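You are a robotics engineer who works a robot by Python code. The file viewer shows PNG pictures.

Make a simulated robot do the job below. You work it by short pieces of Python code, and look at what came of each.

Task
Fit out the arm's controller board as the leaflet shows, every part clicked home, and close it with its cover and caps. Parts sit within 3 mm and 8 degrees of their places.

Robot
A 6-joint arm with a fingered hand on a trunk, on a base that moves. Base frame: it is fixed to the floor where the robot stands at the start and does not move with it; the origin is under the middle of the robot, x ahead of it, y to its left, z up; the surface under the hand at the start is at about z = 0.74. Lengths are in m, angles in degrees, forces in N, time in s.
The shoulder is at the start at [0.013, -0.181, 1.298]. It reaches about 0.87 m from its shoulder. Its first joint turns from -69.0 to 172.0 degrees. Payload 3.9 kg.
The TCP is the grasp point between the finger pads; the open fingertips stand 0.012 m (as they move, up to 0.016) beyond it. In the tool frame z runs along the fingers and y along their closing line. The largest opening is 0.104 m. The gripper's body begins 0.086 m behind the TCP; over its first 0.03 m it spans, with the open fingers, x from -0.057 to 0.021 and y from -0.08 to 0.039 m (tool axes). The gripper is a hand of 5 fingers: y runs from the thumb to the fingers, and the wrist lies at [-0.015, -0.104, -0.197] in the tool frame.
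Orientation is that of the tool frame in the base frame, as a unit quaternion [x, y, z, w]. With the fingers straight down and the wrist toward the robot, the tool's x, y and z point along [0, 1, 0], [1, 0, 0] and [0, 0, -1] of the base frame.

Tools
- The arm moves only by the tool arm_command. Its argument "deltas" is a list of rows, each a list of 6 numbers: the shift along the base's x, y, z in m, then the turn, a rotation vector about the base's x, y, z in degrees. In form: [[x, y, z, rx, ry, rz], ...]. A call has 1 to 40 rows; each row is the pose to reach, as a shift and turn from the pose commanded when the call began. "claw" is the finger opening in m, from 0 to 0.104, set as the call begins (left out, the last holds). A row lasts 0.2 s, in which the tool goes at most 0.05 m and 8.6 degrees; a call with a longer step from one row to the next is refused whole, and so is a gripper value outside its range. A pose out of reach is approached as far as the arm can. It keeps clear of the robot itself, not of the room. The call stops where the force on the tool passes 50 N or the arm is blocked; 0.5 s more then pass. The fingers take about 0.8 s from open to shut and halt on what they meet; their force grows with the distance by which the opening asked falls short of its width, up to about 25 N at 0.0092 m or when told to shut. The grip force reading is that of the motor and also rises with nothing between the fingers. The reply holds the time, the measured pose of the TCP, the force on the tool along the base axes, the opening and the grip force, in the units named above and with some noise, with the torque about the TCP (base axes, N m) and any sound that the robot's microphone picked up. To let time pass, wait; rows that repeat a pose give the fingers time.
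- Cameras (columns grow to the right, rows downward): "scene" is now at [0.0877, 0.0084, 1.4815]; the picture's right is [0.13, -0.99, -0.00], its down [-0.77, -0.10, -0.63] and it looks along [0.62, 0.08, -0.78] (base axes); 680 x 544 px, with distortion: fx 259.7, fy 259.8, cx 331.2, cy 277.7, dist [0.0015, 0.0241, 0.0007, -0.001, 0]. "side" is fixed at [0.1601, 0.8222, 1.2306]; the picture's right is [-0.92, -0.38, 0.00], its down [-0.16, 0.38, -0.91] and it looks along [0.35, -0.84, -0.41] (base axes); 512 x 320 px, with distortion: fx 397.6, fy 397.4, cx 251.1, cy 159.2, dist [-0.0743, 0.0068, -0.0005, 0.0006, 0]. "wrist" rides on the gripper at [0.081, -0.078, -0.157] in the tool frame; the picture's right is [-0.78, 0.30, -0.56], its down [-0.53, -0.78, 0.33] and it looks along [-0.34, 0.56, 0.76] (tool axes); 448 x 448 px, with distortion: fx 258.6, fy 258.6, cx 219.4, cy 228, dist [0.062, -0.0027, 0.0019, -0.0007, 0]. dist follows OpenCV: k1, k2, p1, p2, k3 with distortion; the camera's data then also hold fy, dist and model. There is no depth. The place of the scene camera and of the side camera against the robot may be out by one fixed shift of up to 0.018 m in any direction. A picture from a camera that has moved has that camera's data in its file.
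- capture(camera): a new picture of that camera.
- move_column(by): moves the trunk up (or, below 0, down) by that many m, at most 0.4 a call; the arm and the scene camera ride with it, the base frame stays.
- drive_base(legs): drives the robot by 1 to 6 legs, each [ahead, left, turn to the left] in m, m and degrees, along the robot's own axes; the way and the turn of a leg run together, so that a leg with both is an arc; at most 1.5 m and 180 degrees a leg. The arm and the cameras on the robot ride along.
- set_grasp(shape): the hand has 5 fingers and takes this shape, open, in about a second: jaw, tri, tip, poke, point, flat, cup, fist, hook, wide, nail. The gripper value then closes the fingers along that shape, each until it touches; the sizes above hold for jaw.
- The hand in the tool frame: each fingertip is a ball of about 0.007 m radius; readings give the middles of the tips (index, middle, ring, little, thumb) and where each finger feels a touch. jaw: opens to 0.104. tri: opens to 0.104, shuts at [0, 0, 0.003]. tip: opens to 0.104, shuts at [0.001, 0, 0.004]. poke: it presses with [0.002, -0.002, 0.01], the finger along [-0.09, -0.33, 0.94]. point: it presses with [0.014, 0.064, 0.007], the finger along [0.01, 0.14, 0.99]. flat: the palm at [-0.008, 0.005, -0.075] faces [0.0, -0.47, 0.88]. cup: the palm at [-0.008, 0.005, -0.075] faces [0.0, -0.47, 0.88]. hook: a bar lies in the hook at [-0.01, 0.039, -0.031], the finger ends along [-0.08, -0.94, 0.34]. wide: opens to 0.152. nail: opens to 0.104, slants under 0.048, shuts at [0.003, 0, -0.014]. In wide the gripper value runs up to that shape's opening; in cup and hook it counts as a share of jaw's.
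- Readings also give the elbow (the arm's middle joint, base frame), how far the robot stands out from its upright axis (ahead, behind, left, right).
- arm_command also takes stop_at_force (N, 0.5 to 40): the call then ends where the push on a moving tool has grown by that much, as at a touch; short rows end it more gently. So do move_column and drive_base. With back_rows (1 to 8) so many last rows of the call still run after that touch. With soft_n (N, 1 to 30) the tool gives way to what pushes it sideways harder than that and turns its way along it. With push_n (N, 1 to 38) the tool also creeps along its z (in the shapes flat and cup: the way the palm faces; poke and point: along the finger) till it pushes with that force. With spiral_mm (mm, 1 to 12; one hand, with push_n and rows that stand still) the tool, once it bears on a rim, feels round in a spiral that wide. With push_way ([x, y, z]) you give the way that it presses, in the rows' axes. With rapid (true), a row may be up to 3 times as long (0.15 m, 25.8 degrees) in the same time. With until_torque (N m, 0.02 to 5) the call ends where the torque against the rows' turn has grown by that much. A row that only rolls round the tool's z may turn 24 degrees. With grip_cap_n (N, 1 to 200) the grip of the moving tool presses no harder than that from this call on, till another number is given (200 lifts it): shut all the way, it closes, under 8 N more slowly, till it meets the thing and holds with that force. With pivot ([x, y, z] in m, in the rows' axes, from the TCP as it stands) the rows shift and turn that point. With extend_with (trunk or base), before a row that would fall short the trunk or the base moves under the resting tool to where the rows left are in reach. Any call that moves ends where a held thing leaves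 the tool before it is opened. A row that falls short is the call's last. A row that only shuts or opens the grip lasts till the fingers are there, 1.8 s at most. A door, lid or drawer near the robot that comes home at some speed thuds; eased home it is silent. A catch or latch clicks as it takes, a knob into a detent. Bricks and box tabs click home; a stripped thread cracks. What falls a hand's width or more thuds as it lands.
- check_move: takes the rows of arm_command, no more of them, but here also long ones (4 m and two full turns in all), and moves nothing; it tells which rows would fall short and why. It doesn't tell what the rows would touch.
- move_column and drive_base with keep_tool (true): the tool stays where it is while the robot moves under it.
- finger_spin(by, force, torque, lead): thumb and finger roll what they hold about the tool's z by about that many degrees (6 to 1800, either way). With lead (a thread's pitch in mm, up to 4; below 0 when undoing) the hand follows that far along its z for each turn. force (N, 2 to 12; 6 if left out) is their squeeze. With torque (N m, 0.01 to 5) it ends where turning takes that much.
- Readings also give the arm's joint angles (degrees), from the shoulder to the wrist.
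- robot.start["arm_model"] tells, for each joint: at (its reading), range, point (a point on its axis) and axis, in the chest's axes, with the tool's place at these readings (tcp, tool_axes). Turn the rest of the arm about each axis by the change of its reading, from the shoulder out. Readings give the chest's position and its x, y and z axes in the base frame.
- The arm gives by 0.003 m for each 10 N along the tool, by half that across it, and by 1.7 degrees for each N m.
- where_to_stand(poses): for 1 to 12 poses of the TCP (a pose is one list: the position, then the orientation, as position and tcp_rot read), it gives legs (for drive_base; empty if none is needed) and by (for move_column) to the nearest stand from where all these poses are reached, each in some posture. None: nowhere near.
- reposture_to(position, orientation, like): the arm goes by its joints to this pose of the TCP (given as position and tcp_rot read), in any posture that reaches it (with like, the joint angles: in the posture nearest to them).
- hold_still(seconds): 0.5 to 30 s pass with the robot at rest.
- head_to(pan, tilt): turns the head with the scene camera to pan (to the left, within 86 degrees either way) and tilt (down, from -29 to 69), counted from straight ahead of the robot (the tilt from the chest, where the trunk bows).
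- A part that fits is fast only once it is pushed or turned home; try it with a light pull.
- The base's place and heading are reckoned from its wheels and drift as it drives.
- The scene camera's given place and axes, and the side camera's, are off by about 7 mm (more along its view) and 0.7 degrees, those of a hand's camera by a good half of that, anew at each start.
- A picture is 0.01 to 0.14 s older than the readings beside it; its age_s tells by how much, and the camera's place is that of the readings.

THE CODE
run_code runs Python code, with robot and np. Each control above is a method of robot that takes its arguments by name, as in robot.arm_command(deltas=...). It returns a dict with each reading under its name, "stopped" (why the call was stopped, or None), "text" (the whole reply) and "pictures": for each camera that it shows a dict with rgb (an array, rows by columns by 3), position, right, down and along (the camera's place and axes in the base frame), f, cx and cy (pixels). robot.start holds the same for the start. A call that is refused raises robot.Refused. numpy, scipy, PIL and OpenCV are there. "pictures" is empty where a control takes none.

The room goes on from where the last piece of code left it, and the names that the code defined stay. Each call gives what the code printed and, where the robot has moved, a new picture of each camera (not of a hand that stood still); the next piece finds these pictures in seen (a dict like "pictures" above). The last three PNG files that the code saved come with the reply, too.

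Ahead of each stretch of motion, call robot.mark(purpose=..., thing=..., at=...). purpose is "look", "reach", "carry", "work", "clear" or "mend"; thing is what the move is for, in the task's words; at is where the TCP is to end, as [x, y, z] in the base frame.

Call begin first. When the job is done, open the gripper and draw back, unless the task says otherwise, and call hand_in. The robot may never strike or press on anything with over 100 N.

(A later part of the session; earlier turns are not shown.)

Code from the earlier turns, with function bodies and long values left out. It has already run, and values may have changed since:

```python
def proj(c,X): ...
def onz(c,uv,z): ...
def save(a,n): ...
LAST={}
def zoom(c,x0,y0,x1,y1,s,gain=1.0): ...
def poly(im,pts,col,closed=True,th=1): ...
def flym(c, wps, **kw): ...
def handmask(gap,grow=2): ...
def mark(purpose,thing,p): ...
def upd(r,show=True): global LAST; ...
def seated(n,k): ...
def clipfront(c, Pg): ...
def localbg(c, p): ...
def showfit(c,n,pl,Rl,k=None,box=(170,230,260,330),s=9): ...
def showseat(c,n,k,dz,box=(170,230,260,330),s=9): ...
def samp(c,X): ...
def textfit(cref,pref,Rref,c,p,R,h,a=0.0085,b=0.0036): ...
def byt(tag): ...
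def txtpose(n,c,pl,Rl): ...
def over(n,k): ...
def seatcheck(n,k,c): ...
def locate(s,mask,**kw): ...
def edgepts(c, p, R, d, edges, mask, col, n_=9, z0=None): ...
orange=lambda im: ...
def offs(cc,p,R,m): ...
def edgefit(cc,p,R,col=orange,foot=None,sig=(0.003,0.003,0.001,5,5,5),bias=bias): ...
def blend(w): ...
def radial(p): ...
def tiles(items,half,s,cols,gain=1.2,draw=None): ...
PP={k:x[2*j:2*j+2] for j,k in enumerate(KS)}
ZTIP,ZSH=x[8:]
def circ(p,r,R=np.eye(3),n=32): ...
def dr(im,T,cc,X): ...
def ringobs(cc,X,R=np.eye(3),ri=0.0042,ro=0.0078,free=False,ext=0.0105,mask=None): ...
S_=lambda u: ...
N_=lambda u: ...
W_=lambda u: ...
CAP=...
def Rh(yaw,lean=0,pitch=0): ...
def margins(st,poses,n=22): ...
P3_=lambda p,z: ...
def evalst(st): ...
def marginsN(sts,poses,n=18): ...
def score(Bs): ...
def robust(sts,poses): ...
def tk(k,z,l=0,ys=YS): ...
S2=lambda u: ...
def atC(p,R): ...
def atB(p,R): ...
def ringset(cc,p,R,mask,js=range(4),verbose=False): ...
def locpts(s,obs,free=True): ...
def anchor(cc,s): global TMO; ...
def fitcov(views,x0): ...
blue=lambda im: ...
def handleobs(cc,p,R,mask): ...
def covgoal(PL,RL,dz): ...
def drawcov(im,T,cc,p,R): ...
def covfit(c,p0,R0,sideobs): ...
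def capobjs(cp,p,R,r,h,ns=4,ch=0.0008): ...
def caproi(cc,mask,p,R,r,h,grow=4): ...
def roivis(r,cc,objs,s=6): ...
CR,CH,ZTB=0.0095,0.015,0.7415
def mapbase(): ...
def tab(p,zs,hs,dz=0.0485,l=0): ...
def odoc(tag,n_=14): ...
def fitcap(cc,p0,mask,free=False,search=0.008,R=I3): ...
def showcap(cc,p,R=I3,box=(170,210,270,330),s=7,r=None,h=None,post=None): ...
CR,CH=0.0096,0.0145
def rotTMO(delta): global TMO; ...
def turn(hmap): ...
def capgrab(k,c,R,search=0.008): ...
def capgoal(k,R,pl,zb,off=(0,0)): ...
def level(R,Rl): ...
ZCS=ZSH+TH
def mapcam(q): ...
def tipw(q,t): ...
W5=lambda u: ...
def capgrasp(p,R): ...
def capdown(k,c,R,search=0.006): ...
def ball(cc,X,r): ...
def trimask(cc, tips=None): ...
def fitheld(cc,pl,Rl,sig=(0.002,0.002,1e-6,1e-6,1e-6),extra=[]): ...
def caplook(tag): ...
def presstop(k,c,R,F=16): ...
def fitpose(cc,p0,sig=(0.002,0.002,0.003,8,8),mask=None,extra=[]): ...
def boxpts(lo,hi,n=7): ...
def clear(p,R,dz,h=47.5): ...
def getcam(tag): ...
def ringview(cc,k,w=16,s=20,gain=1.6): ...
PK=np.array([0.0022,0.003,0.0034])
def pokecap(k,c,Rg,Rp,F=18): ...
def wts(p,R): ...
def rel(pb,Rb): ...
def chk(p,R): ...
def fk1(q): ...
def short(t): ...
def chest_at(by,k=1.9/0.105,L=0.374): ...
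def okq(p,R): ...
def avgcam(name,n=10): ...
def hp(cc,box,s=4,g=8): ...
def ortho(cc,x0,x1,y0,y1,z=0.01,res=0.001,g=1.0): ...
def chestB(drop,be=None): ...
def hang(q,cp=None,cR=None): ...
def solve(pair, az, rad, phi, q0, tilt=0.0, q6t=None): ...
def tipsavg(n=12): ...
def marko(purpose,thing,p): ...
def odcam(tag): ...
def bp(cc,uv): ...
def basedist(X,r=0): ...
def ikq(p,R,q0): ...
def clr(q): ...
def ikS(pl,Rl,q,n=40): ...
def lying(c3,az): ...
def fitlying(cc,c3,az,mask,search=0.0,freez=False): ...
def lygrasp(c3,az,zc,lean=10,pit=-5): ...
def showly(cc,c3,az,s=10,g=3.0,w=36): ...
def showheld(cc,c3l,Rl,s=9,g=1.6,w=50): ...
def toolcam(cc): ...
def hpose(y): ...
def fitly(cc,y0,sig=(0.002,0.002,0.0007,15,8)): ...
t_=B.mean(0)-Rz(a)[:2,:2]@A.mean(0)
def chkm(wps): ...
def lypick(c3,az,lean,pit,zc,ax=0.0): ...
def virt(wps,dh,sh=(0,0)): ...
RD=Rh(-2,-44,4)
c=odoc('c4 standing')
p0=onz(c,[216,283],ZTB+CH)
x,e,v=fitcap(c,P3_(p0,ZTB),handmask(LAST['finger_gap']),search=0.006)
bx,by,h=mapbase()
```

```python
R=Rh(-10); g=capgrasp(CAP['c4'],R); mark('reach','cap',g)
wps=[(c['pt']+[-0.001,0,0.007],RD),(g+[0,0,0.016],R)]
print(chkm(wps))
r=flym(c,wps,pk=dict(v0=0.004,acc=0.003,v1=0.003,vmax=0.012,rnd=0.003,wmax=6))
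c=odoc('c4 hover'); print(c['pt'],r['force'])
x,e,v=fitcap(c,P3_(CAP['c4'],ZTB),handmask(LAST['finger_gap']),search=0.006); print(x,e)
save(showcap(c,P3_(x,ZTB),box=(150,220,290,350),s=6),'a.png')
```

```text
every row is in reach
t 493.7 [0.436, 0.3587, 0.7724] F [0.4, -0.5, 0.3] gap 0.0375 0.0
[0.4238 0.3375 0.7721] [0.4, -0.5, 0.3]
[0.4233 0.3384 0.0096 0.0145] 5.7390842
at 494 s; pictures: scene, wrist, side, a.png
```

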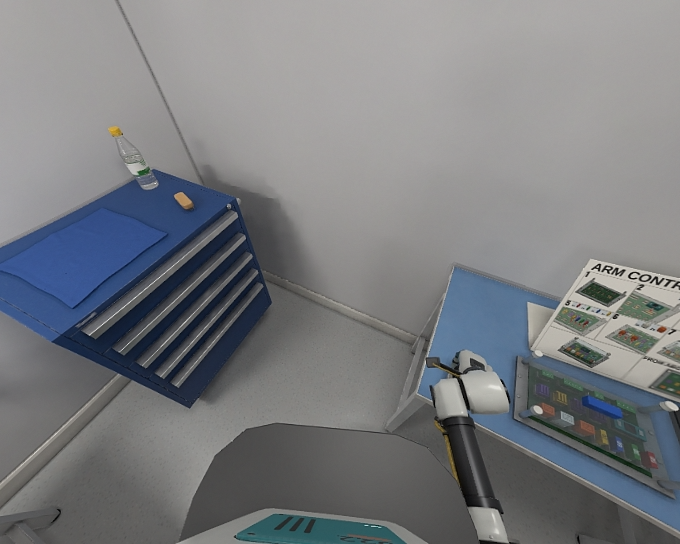

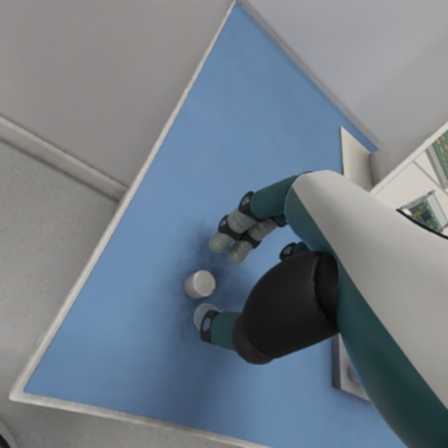

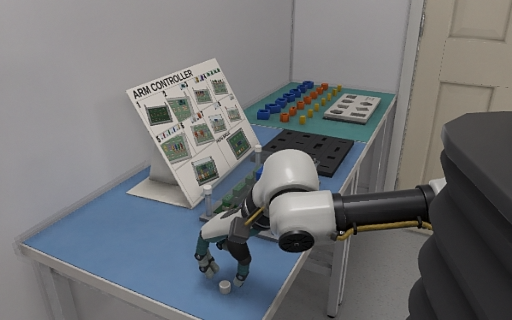

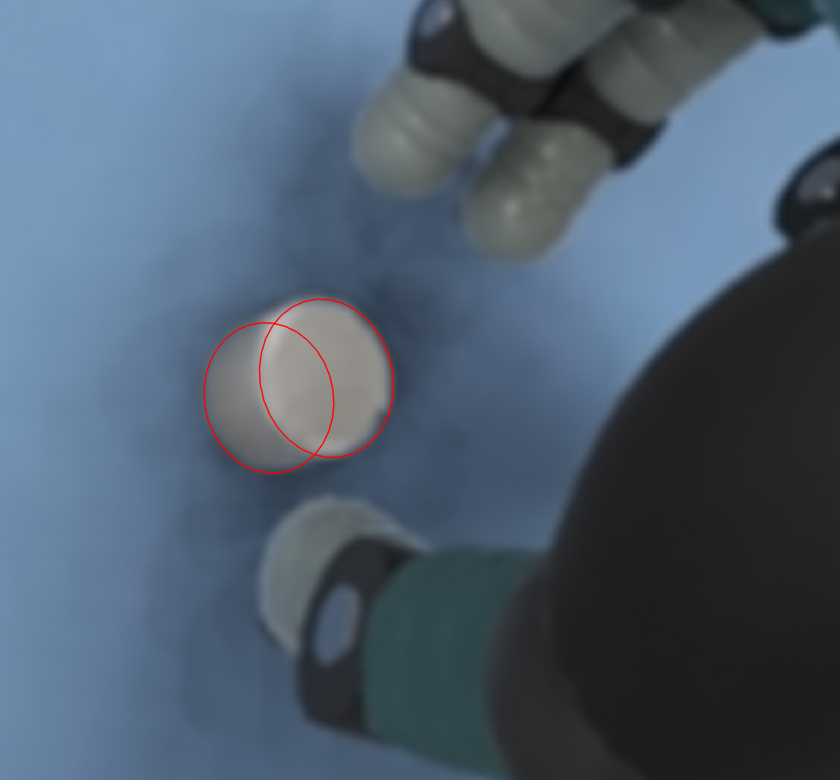

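```python
CAP['c4']=x[:2].copy()
c1_,x1=capdown('c4',c,R)
print(c1_['pt'],x1)
save(showcap(c1_,P3_(x1,ZTB),box=(150,220,290,350),s=6),'a.png')
```

```text
cap at [0.4233 0.3384] vs map [-0.  0.] 5.7
t 494.8 [0.4324, 0.3577, 0.7555] F [0.3, 0.0, 0.6] gap 0.0375 0.0
 cap between tips [0.  1.1 3.3] 7.3 [[0.0098, 0.0253, 0.0047], [-0.0092, 0.0256, 0.0041], [-0.025, -0.0078, -0.0565], [-0.0362, -0.0084, -0.062], [0.0002, -0.0265, 0.0032]]
[0.4213 0.3378 0.7553] [0.4224 0.3376 0.0096 0.0145]
at 495 s; pictures: scene, wrist, side, a.png
```

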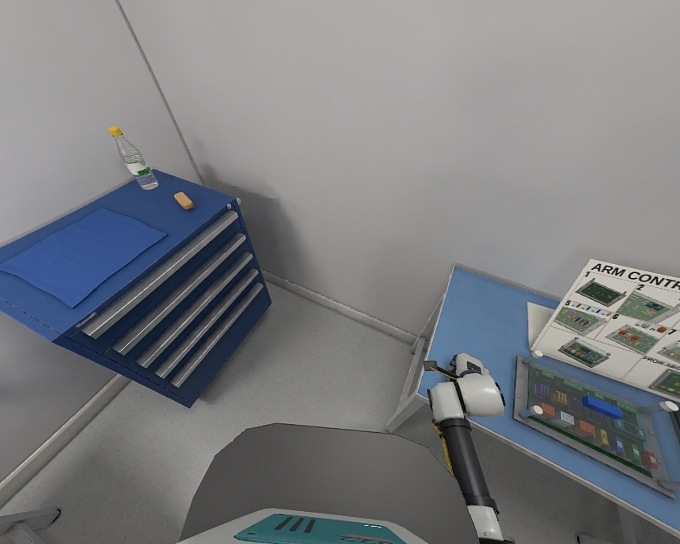

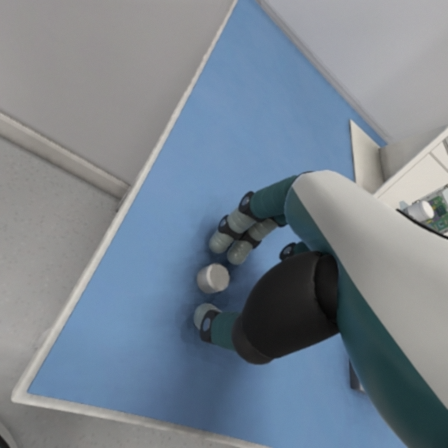

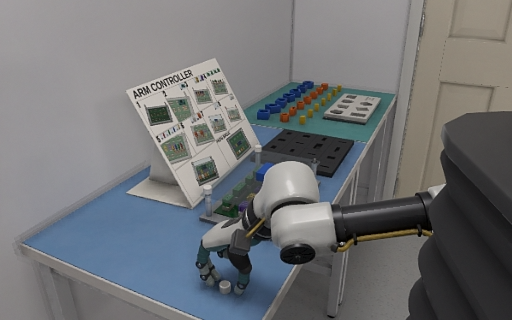

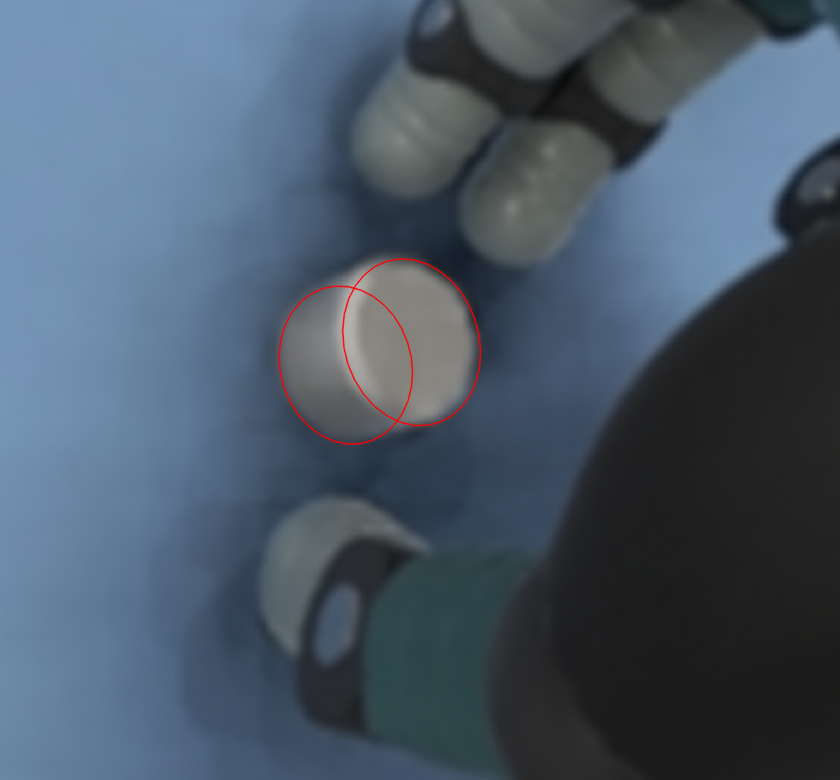

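```python
r=upd(robot.arm_command(deltas=[[0.]*6],claw=0.0,grip_cap_n=8))
print(r['text'])
c=odoc('c4 held')
pl=c['Rt'].T@(P3_(x1,ZTB)-c['pt'])+[0,-0.001,0]; Rl=c['Rt'].T; o=fitheld(c,pl,Rl); print(np.round(o[0]*1000,1))
save(showcap(c,c['pt']+c['Rt']@o[0],c['Rt']@o[1],box=(150,220,290,350),s=6),'a.png')
```

```text
t 496.3 [0.4323, 0.3575, 0.7559] F [0.1, 0.6, 1.3] gap 0.012 4.6 mean force: [-0.1, -0.08, 0.24] touch: [[0.0058, 0.0075, 0.0055], [-0.005, 0.0075, 0.0054], -, -, [0.0008, -0.0089, 0.0034]]
t: 496.3
position: [0.4323, 0.3575, 0.7559]
tcp_rot: [0.745, 0.667, 0.001, 0.002]
force: [0.1, 0.6, 1.3]
mean force: [-0.1, -0.08, 0.24]
wrist_torque: [0.01, -0.01, -0.02]
finger_gap: 0.012
gripper_force: 4.6
shape: tri
fingertips: [[0.0093, 0.0128, 0.0045], [-0.0088, 0.0117, 0.0031], [-0.025, -0.0078, -0.0565], [-0.0362, -0.0084, -0.062], [-0.0003, -0.0154, 0.0039]]
touch: [[0.0058, 0.0075, 0.0055], [-0.005, 0.0075, 0.0054], -, -, [0.0008, -0.0089, 0.0034]]
joint angles: [-14.8, 8.2, 0.0, 94.2, -14.6, -47.7, 38.4]
elbow: [0.0251, 0.3055, 1.0177]
joints allow a turn about the tool's z of: [30.0, -190.0]
trunk travel left (down, up): [-0.443, 0.015]
robot x, y, heading: [-0.0061, 0.5345, 21.1]
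stands out: [0.398, 0.295, 0.285, 0.389]
chest position: [-0.0397, 0.5214, 1.3387]
chest axes: [[0.9337, 0.3579, -0.0005], [-0.3579, 0.9337, 0.0024], [0.0013, -0.0021, 1.0]]
head pan, tilt: [5.0, 52.1]
 held fit [-0.12 -0.32] 6.3
[-0.1  0.1 14.3]
at 496 s; pictures: scene, wrist, side, a.png
```

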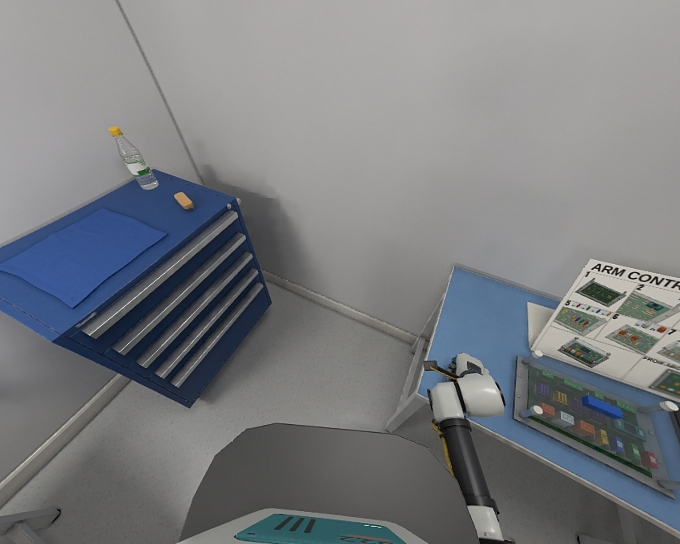

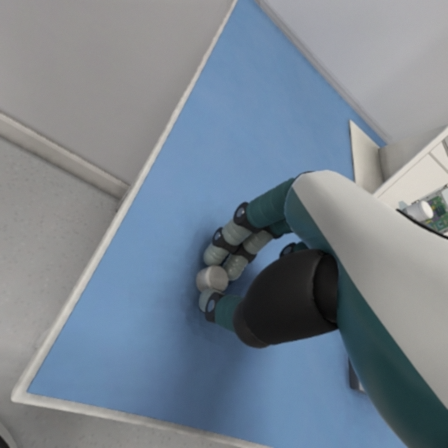

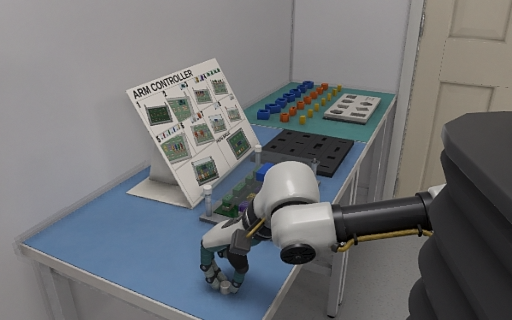

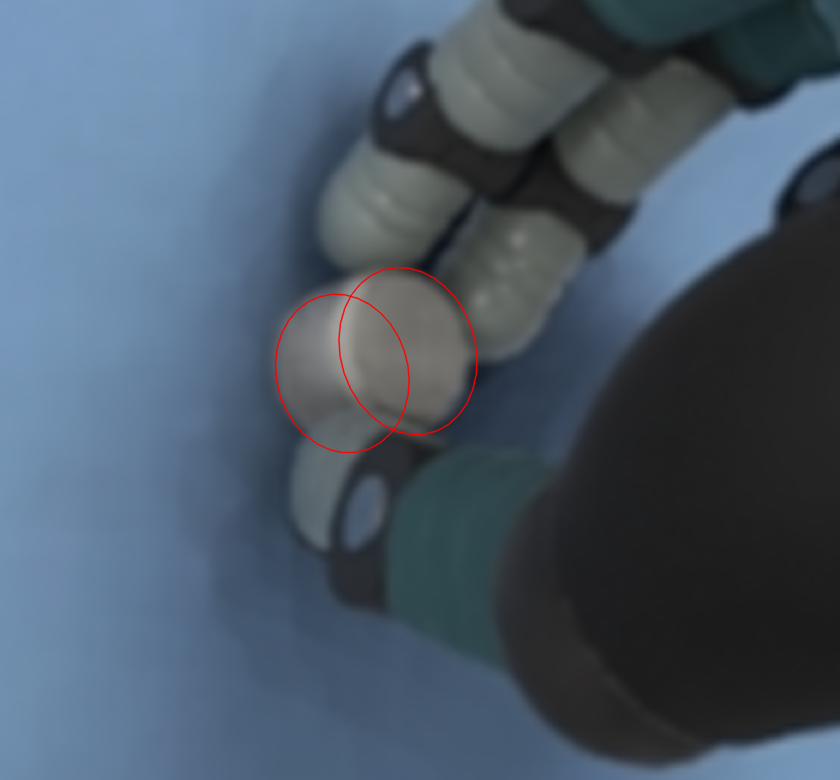

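```python
pl,Rl=o[0],o[1]
RN=level(Rh(-65),Rl); gN=capgoal('NR',RN,pl,ZTIP+0.013); print(gN)
mark('carry','cap',capgoal('NR',RN,pl,ZCS+0.0003))
wps=[(c['pt']+[0,0,0.03],R),(np.array([0.44,0.305,0.872]),Rh(-22))]
print(chkm(wps))
r=flym(c,wps,pk=dict(v0=0.004,acc=0.005,v1=0.006,vmax=0.025,rnd=0.01,wmax=5))
print(r['touch'] if 'touch' in r else None)
assert not r['stopped'] and r['finger_gap']>0.008
r=turn(2)
c=odoc('c4 turned'); print(c['pt'],np.round(c['Rt'],2))
o=fitheld(c,pl,Rl); print(np.round(o[0]*1000,1))
```

```text
[ 0.3639 -0.0904  0.8454]
every row is in reach
t 499.3 [0.4532, 0.3268, 0.8715] F [-0.3, -0.9, 0.5] gap 0.0131 7.6 touch: [[0.0062, 0.0094, 0.0044], [-0.0047, 0.0085, 0.0033], -, -, [0.0016, -0.0096, 0.0025]]
[[0.0062, 0.0094, 0.0044], [-0.0047, 0.0085, 0.0033], None, None, [0.0016, -0.0096, 0.0025]]
t 500.8 [0.3842, 0.2136, 0.8723] F [0.1, -0.1, -0.2] gap 0.0131 8.1 touch: [[0.0061, 0.0094, 0.0047], [-0.0049, 0.0078, 0.004], -, -, [0.0015, -0.0089, 0.0036]]
 base (map) [-0.011  0.547  1.812]
[0.3594 0.1931 0.8723] [[ 0.61  0.79 -0.  ]
 [ 0.79 -0.61  0.01]
 [ 0.   -0.01 -1.  ]]
 held fit [ 0.84 -0.43] 7.06
[ 0.1  1.  14.3]
at 501 s; pictures: scene, wrist, side
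```

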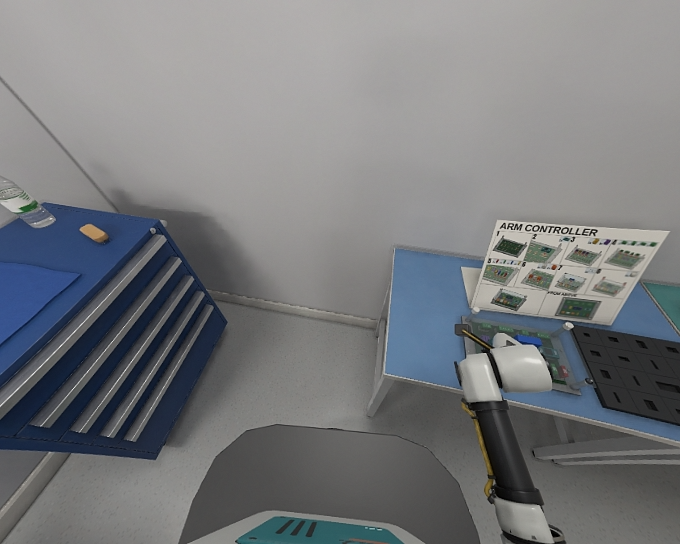

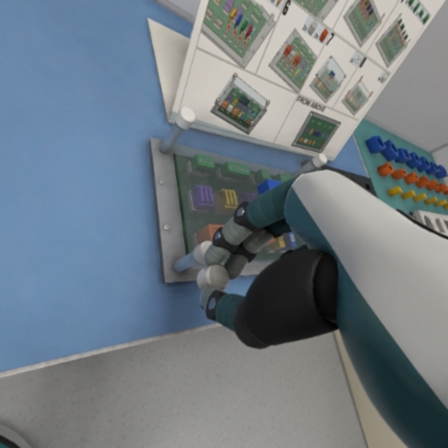

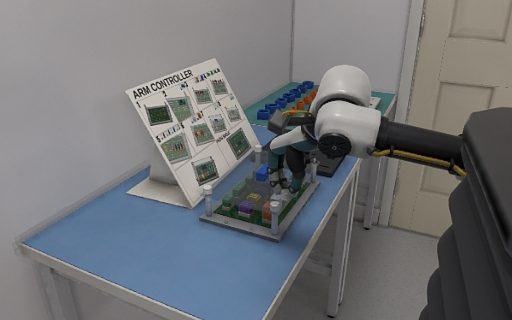

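```python
c_od=c
s,c=caplook('c4 board'); print(c['pt'],c['pt']-c_od['pt'])
im,T=zoom(c,130,90,350,300,4,1.1)
for k in PP:
    poly(im,T(proj(c,circ(P3_(PP[k],ZCS),CR))),(255,0,0)); poly(im,T(proj(c,circ(P3_(PP[k],ZCS+CH),CR))),(255,0,0))
save(im,'a.png')
```

```text
 loc c4 board tcp [0.3597 0.192  0.8716] rot [  0.13   0.28 -32.08] corr [ 0.3 -1.1 -0.7] [-0.12  0.11 -0.26] nL 75 eL 0.06 nS 0 eS None
[0.3597 0.192  0.8716] [ 0.0003 -0.0011 -0.0007]
at 501 s; pictures: a.png
```

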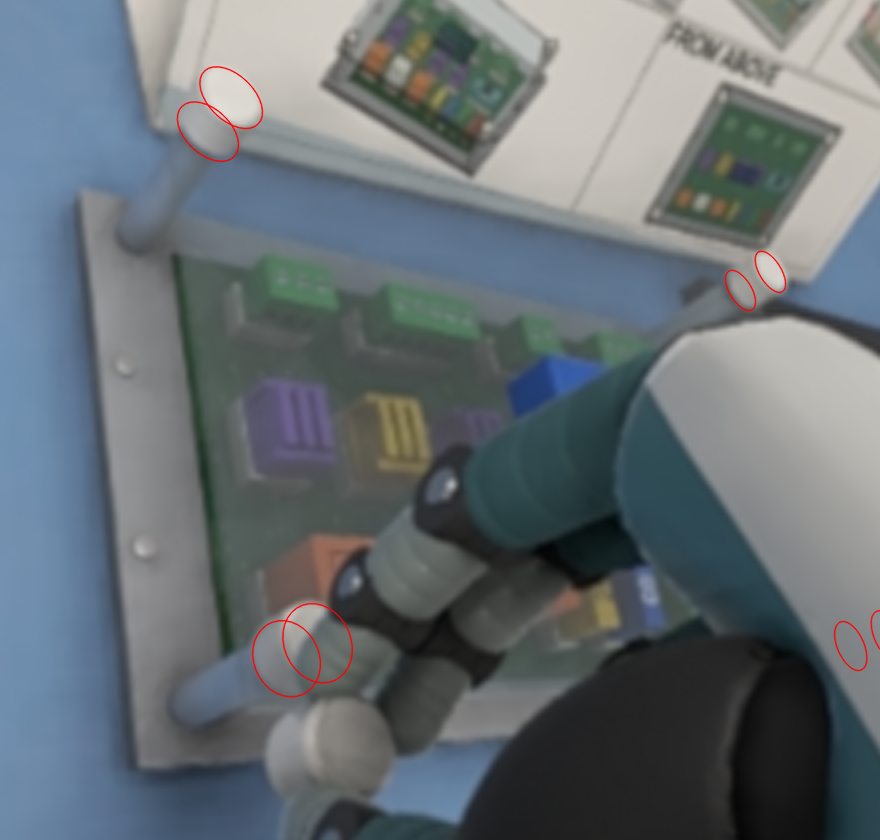

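```python
anchor(c,s)
pl=o[0]
RN=level(Rh(-65),Rl); gN=capgoal('NR',RN,pl,ZTIP+0.013)
wps=[(np.array([0.376,0.05,0.87]),Rh(-53)),(gN+[0.001,0.012,0.012],RN),(gN,RN)]
print(chkm(wps))
r=flym(c,wps,pk=dict(v0=0.006,acc=0.006,v1=0.003,vmax=0.03,rnd=0.01,wmax=5))
assert not r['stopped'] and r['finger_gap']>0.008
s,c=caplook('NR hover'); print(np.round((c['pt']-gN)*1000,1))
o=fitheld(c,pl,Rl); print(np.round(o[0]*1000,1))
save(showcap(c,c['pt']+c['Rt']@o[0],c['Rt']@o[1],post=PP['NR'],box=(140,220,270,350),s=7),'a.png')
```

```text
TMO [-0.0398  0.0094 -4.5452]
every row is in reach
t 504.6 [0.4109, -0.0662, 0.8445] F [0.4, 0.0, -0.9] gap 0.0131 8.1 touch: [[0.0052, 0.0091, 0.0046], [-0.0052, 0.0082, 0.0043], -, -, [-0.0002, -0.0083, 0.0029]]
 loc NR hover tcp [ 0.3638 -0.0895  0.8452] rot [ -0.09  -0.24 -59.43] corr [-1.  -0.6  0.6] [-0.04  0.01 -0.09] nL 7 eL 0.09 nS 0 eS None
[ 0.4  0.1 -0.2]
 held fit [-0.28 -0.02] 7.86
[-0.2  0.9 14.3]
at 505 s; pictures: scene, wrist, side, a.png
```

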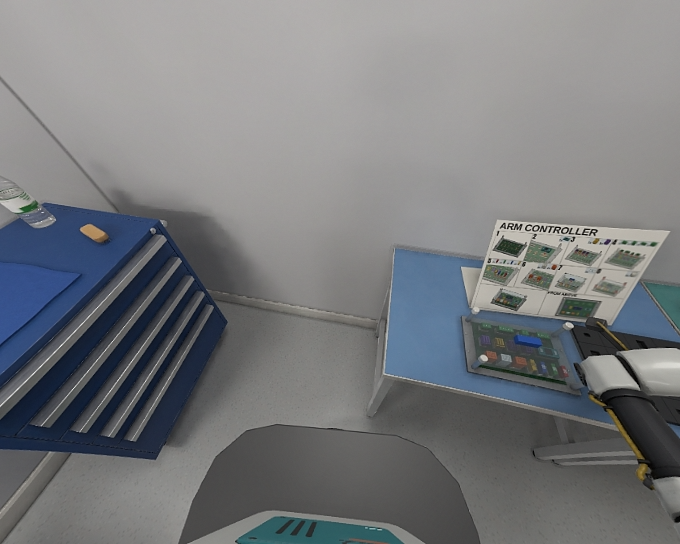

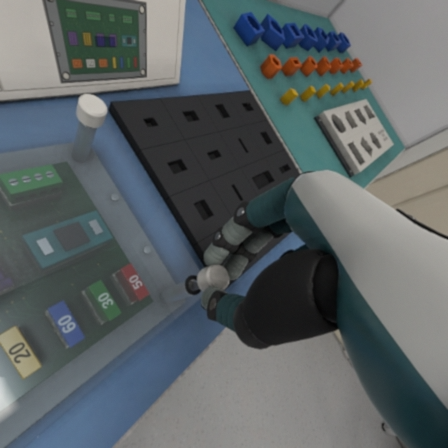

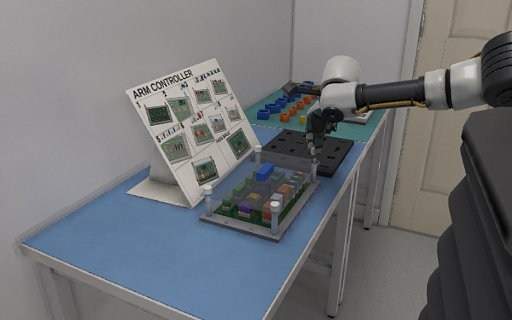

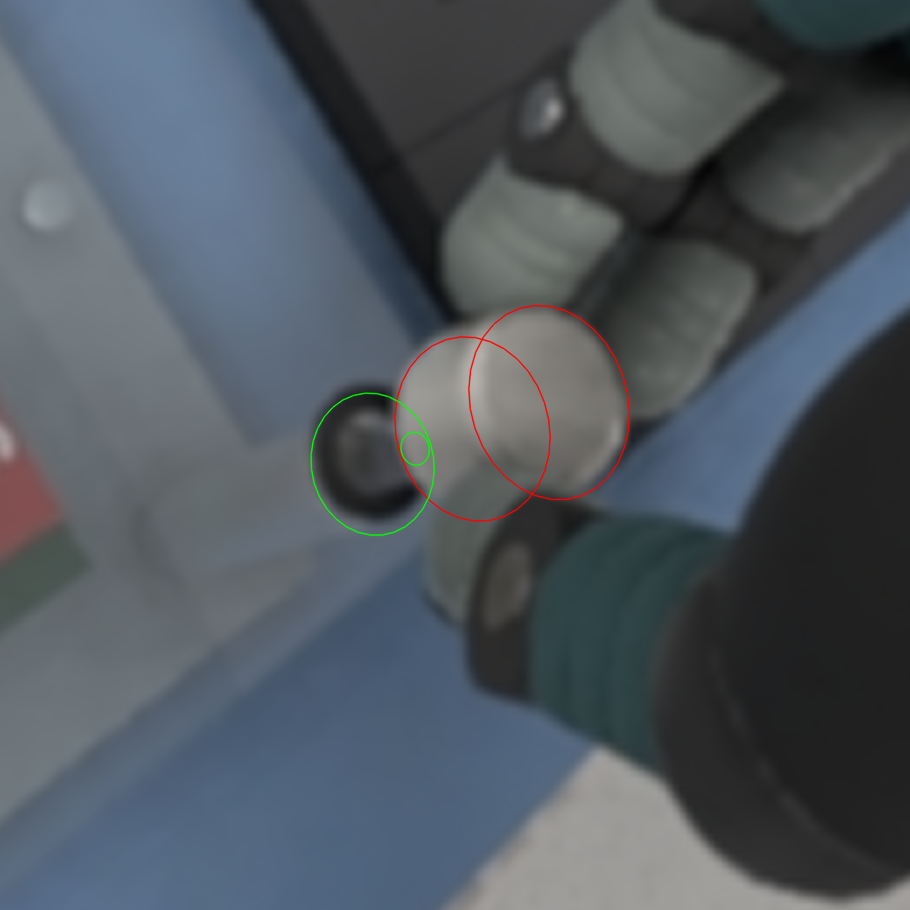

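```python
im,T=zoom(c,176,266,216,306,22,1.4)
im2=im.copy()
for r_,z in ((0.0035,ZCS),(0.0035,ZCS+0.005),(0.0018,ZTIP),(0.008,ZCS)): poly(im2,T(proj(c,circ(P3_(PP['NR'],z),r_))),(0,255,0))
save(np.hstack([im,im2]),'a.png')
im,T=zoom(c,60,80,130,170,8,1.1)
poly(im,T(proj(c,circ(P3_(PP['FR'],ZCS),CR))),(255,0,0)); poly(im,T(proj(c,circ(P3_(PP['FR'],ZCS+CH),CR))),(255,0,0))
save(im,'b.png')
```

```text
at 505 s; pictures: a.png, b.png
```

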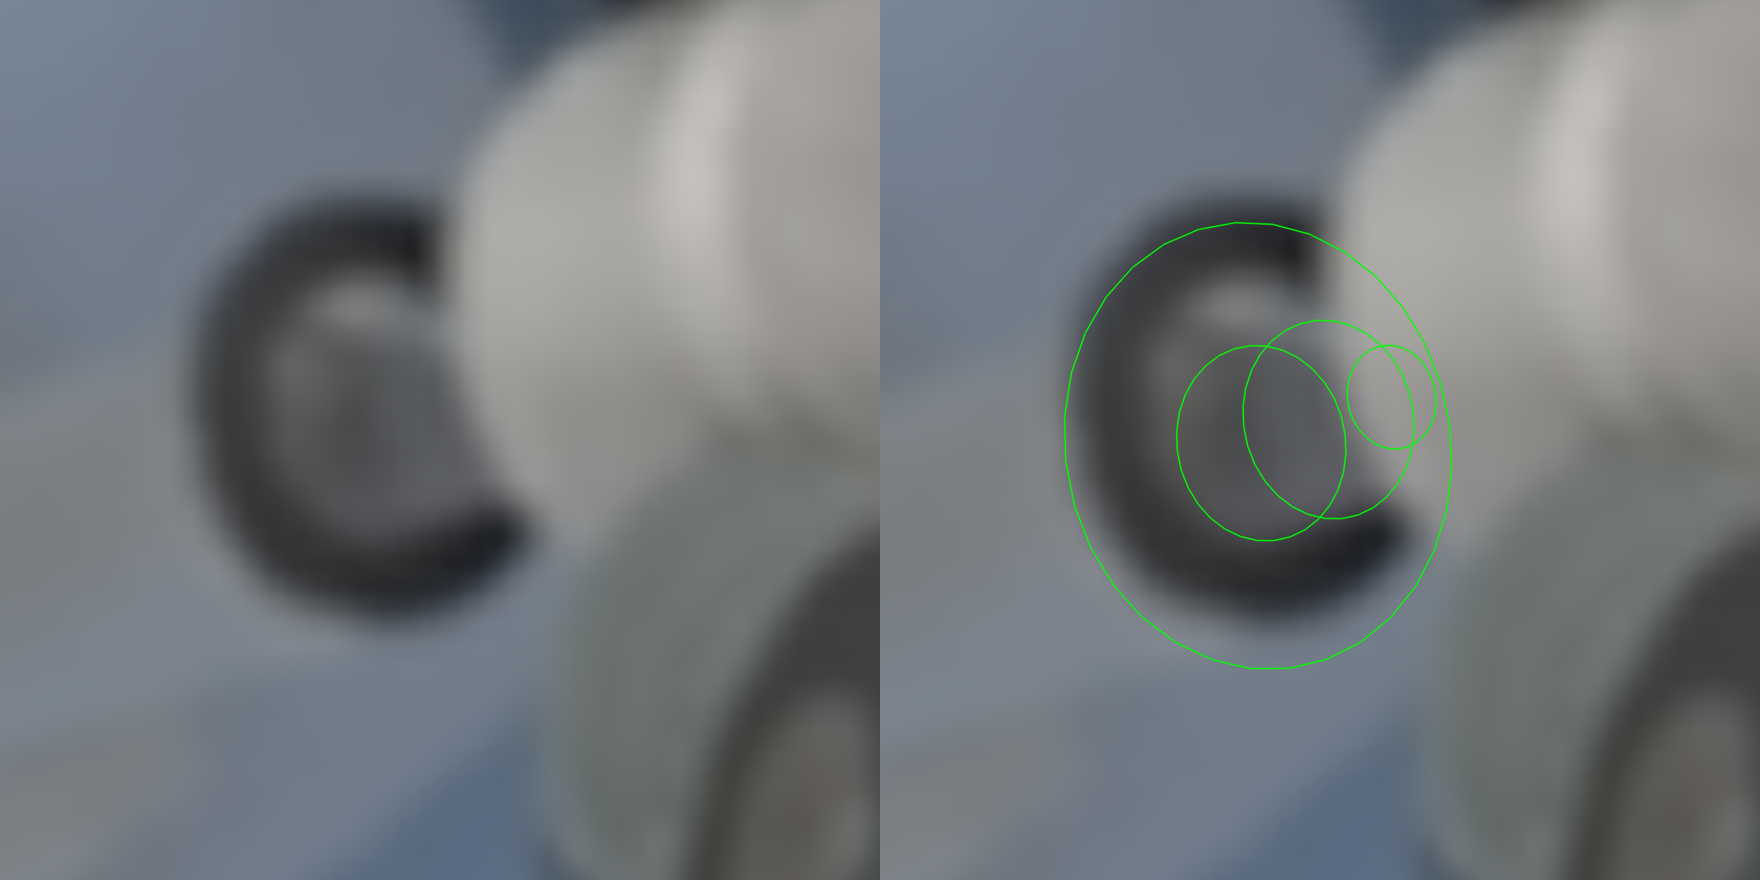

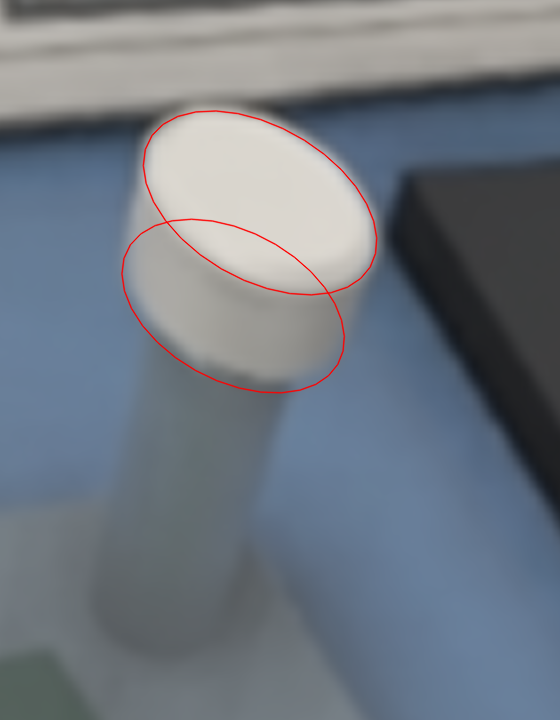

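```python
anchor(c,s); pl=o[0]
g=capgoal('NR',RN,pl,ZCS+0.0003); print(np.round((g-c['pt'])*1000,1))
r=flym(c,[(P3_(g,c['pt'][2]-0.008),RN),(g,RN)],pk=dict(v0=0.004,acc=0.001,v1=0.0015,vmax=0.004,rnd=0.002),stop_at_force=7)
print(r['stopped'],r['force'])
s,c=caplook('NR down'); o=fitheld(c,pl,Rl); Pc=c['pt']+c['Rt']@o[0]; print('cap vs seat',np.round((Pc-P3_(PP['NR'],ZCS))*1000,1))
save(showcap(c,Pc,c['Rt']@o[1],post=PP['NR'],box=(140,220,270,350),s=7),'a.png')
```

```text
TMO [-0.0406  0.0095 -4.6362]
[ -0.1  -0.1 -22. ]
t 506.3 [0.4092, -0.0675, 0.8252] F [-1.2, -0.1, 0.2] gap 0.013 8.5 touch: [[0.0056, 0.0088, 0.0044], [-0.0053, 0.008, 0.0042], -, -, [0.0003, -0.0082, 0.0032]]
None [-1.2, -0.1, 0.2]
 loc NR down tcp [ 0.3635 -0.0898  0.8245] rot [ -0.03  -0.21 -58.94] corr [1.4 0.5 0.3] [ 0.    0.01 -0.03] nL 6 eL 0.07 nS 0 eS None
 held fit [-0.3  -0.09] 6.26
cap vs seat [-0.5 -0.2  1.6]
at 506 s; pictures: scene, wrist, side, a.png
```

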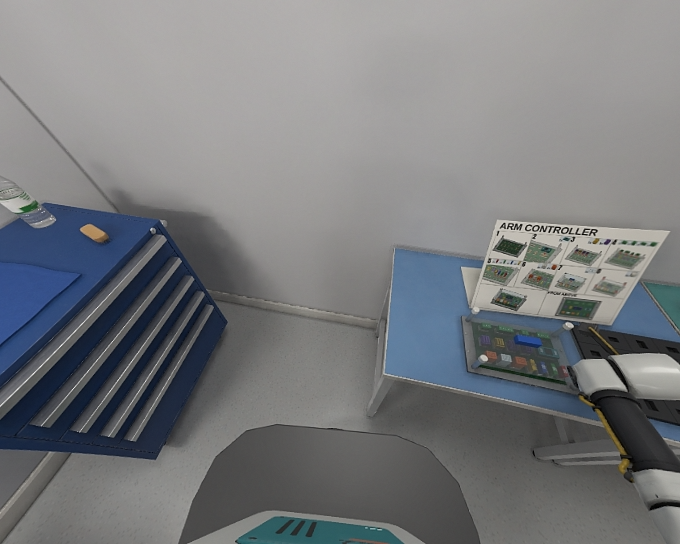

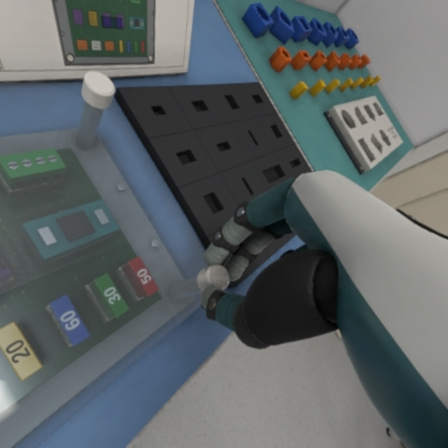

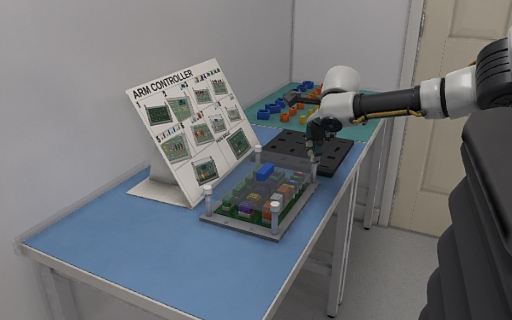

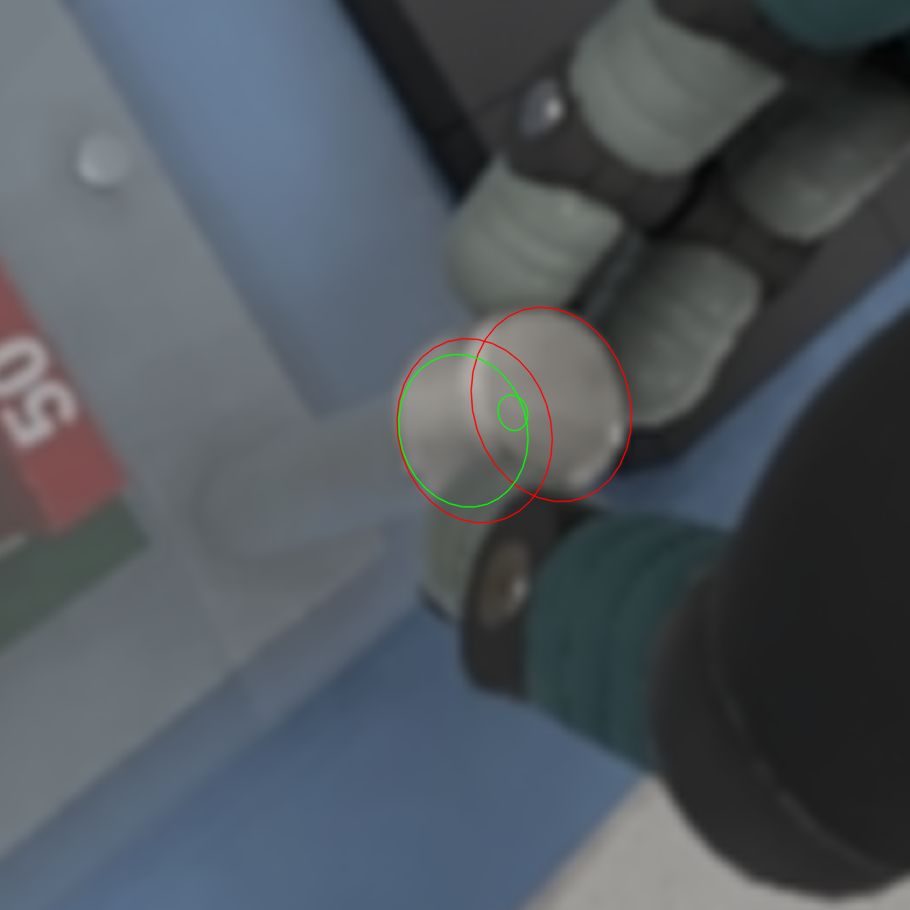

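```python
anchor(c,s)
Rp=Rh(-65,0,10)
gp=P3_(PP['NR'],ZCS+CH+0.023)-Rp@PK
print(chkm([(c['pt']+[0,0,0.015],RN),(gp,Rp),(gp-[0,0,0.029],Rp)]))
s,c,r=pokecap('NR',c,RN,Rp)
print(r['text'])
```

```text
TMO [-0.0392  0.0102 -4.67  ]
every row is in reach
t 508.0 [0.4092, -0.0673, 0.8471] F [0.0, 0.6, -0.4] gap 0.0259 0.1
t 509.6 [0.4088, -0.0673, 0.847] F [-0.3, 0.5, -0.6] gap 0.0001 0.0
 loc NR poke tcp [ 0.3601 -0.0895  0.8488] rot [ -6.42  -8.44 -59.06] corr [-1.9  0.   0.5] [-0.05  0.15  0.17] nL 11 eL 0.08 nS 0 eS None
 TMO [-0.0414  0.009  -4.4984]
 tip [-0.1 -4.8 22.5]
 pose fit [-0.48  0.42  2.1  -8.2   3.49] 6.51
 cap [-0.9 -0.6  3.2] [0.06 0.14 0.99]
t 512.4 [0.4102, -0.0642, 0.8302] F [-2.3, -0.3, 5.3] gap 0.0001 0.0 touch: [[0.0044, 0.0029, 0.011], -, -, -, -] heard: snap stopped in row 10: the force on the tool changed by as much as was asked; the commanded pose now lies on the row's line, as far along as the tool got
 loc NR poked tcp [ 0.3639 -0.0871  0.8322] rot [ -5.97  -9.43 -58.67] corr [ 1.4 -0.4  1.7] [-0.03  0.02 -0.04] nL 9 eL 0.09 nS 0 eS None
 tip [2.1 3.6 6.6]
t: 512.4
position: [0.4102, -0.0642, 0.8302]
tcp_rot: [0.962, 0.256, 0.029, 0.088]
force: [-2.3, -0.3, 5.3]
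wrist_torque: [0.0, -0.04, -0.01]
finger_gap: 0.0001
gripper_force: 0.0
shape: poke
fingertips: [[0.0019, 0.0003, 0.0027], [-0.009, -0.0041, -0.0471], [-0.0253, -0.0062, -0.0546], [-0.0358, -0.0083, -0.0615], [0.0054, -0.0035, -0.0404]]
touch: [[0.0044, 0.0029, 0.011], -, -, -, -]
joint angles: [-6.3, 40.3, 0.0, 72.2, -7.9, -50.1, 81.2]
elbow: [0.0403, 0.1398, 1.084]
joints allow a turn about the tool's z of: [80.0, -50.0]
trunk travel left (down, up): [-0.443, 0.014]
robot x, y, heading: [-0.0117, 0.5384, 6.1]
stands out: [0.387, 0.289, 0.284, 0.681]
chest position: [-0.043, 0.526, 1.3388]
chest axes: [[0.9944, 0.1052, 0.0001], [-0.1052, 0.9944, 0.0033], [0.0003, -0.0033, 1.0]]
head pan, tilt: [5.0, 52.1]
heard: snap
stopped in row 10: the force on the tool changed by as much as was asked; the commanded pose now lies on the row's line, as far along as the tool got
at 512 s; pictures: scene, wrist, side, a.png, b.png
```

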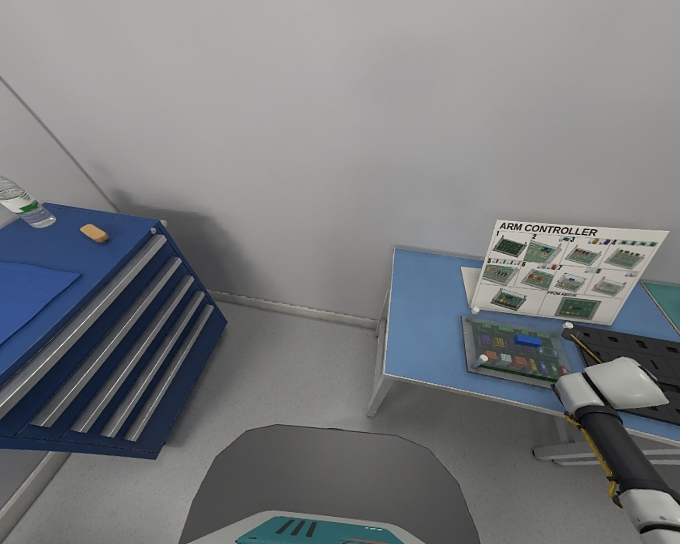

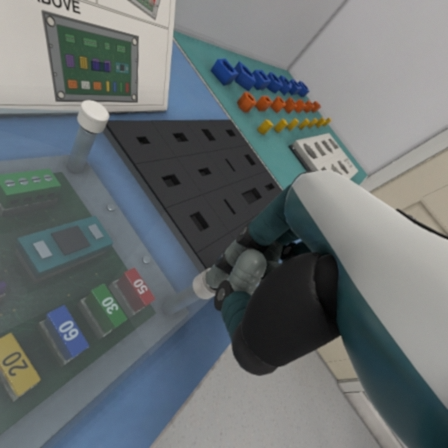

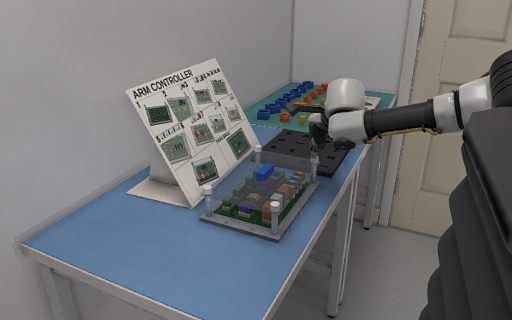

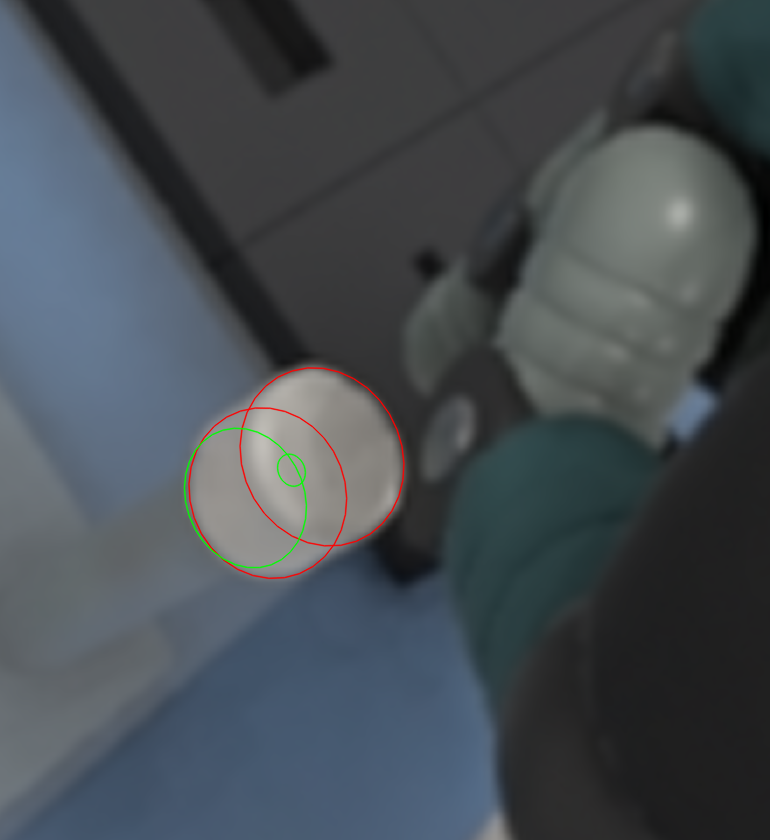

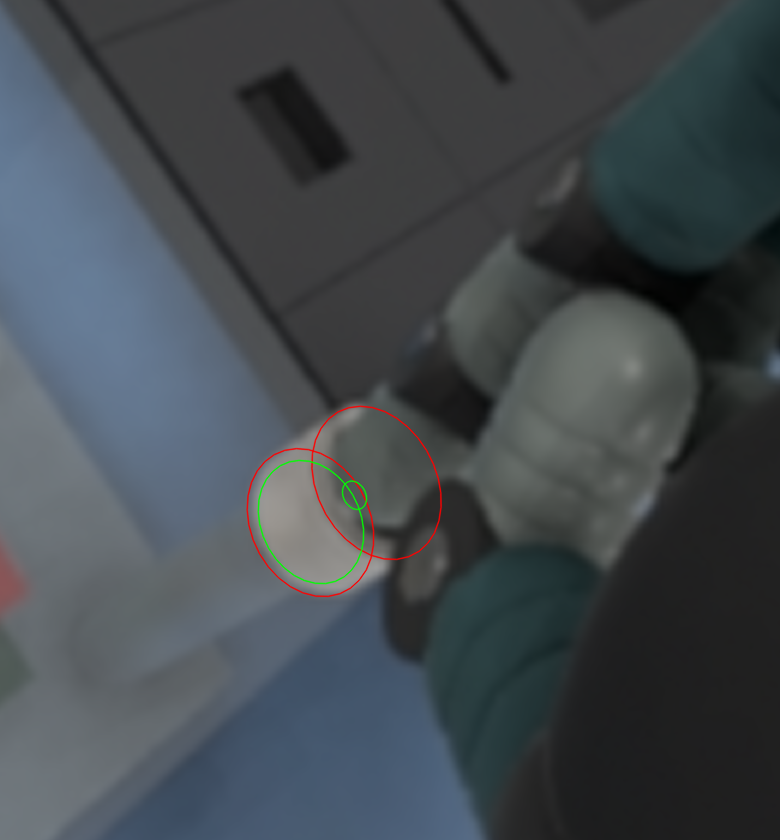

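```python
anchor(c,s)
pe=np.array([0.31,0.10,0.97]); Re=Rh(-40,0,0)
mark('clear','cap',pe)
wps=[(c['pt']+[0,0,0.03],Rp),(c['pt']+[-0.01,0.04,0.08],Rh(-58,0,7)),(pe,Re)]
t_=chkm(wps); print(t_); assert 'every row' in t_
r=flym(c,wps,pk=dict(v0=0.005,acc=0.006,v1=0.006,vmax=0.03,rnd=0.01,wmax=5))
r=upd(robot.set_grasp(shape='jaw')); print(r['text'])
```

```text
TMO [-0.0399  0.0089 -4.5342]
would fall short: row 6, 7, 8, 9, 10 (row 6: the arm can't take that pose from this posture; short by 0.021 m and 2.0 degrees; no clear posture reaches the last pose from here; it does with the base -0.071 m ahead and 0.071 to the left; it does with the tool turned by [-15.0, -2.0, 0.0] degrees about the base axes; with extend_with the robot looks for a place from which the rows are in reach)
Traceback (most recent call last):
  File "code309", line 5, in <module>
    t_=chkm(wps); print(t_); assert 'every row' in t_
                                    ^^^^^^^^^^^^^^^^^
AssertionError
at 512 s; pictures: scene, wrist, side
```

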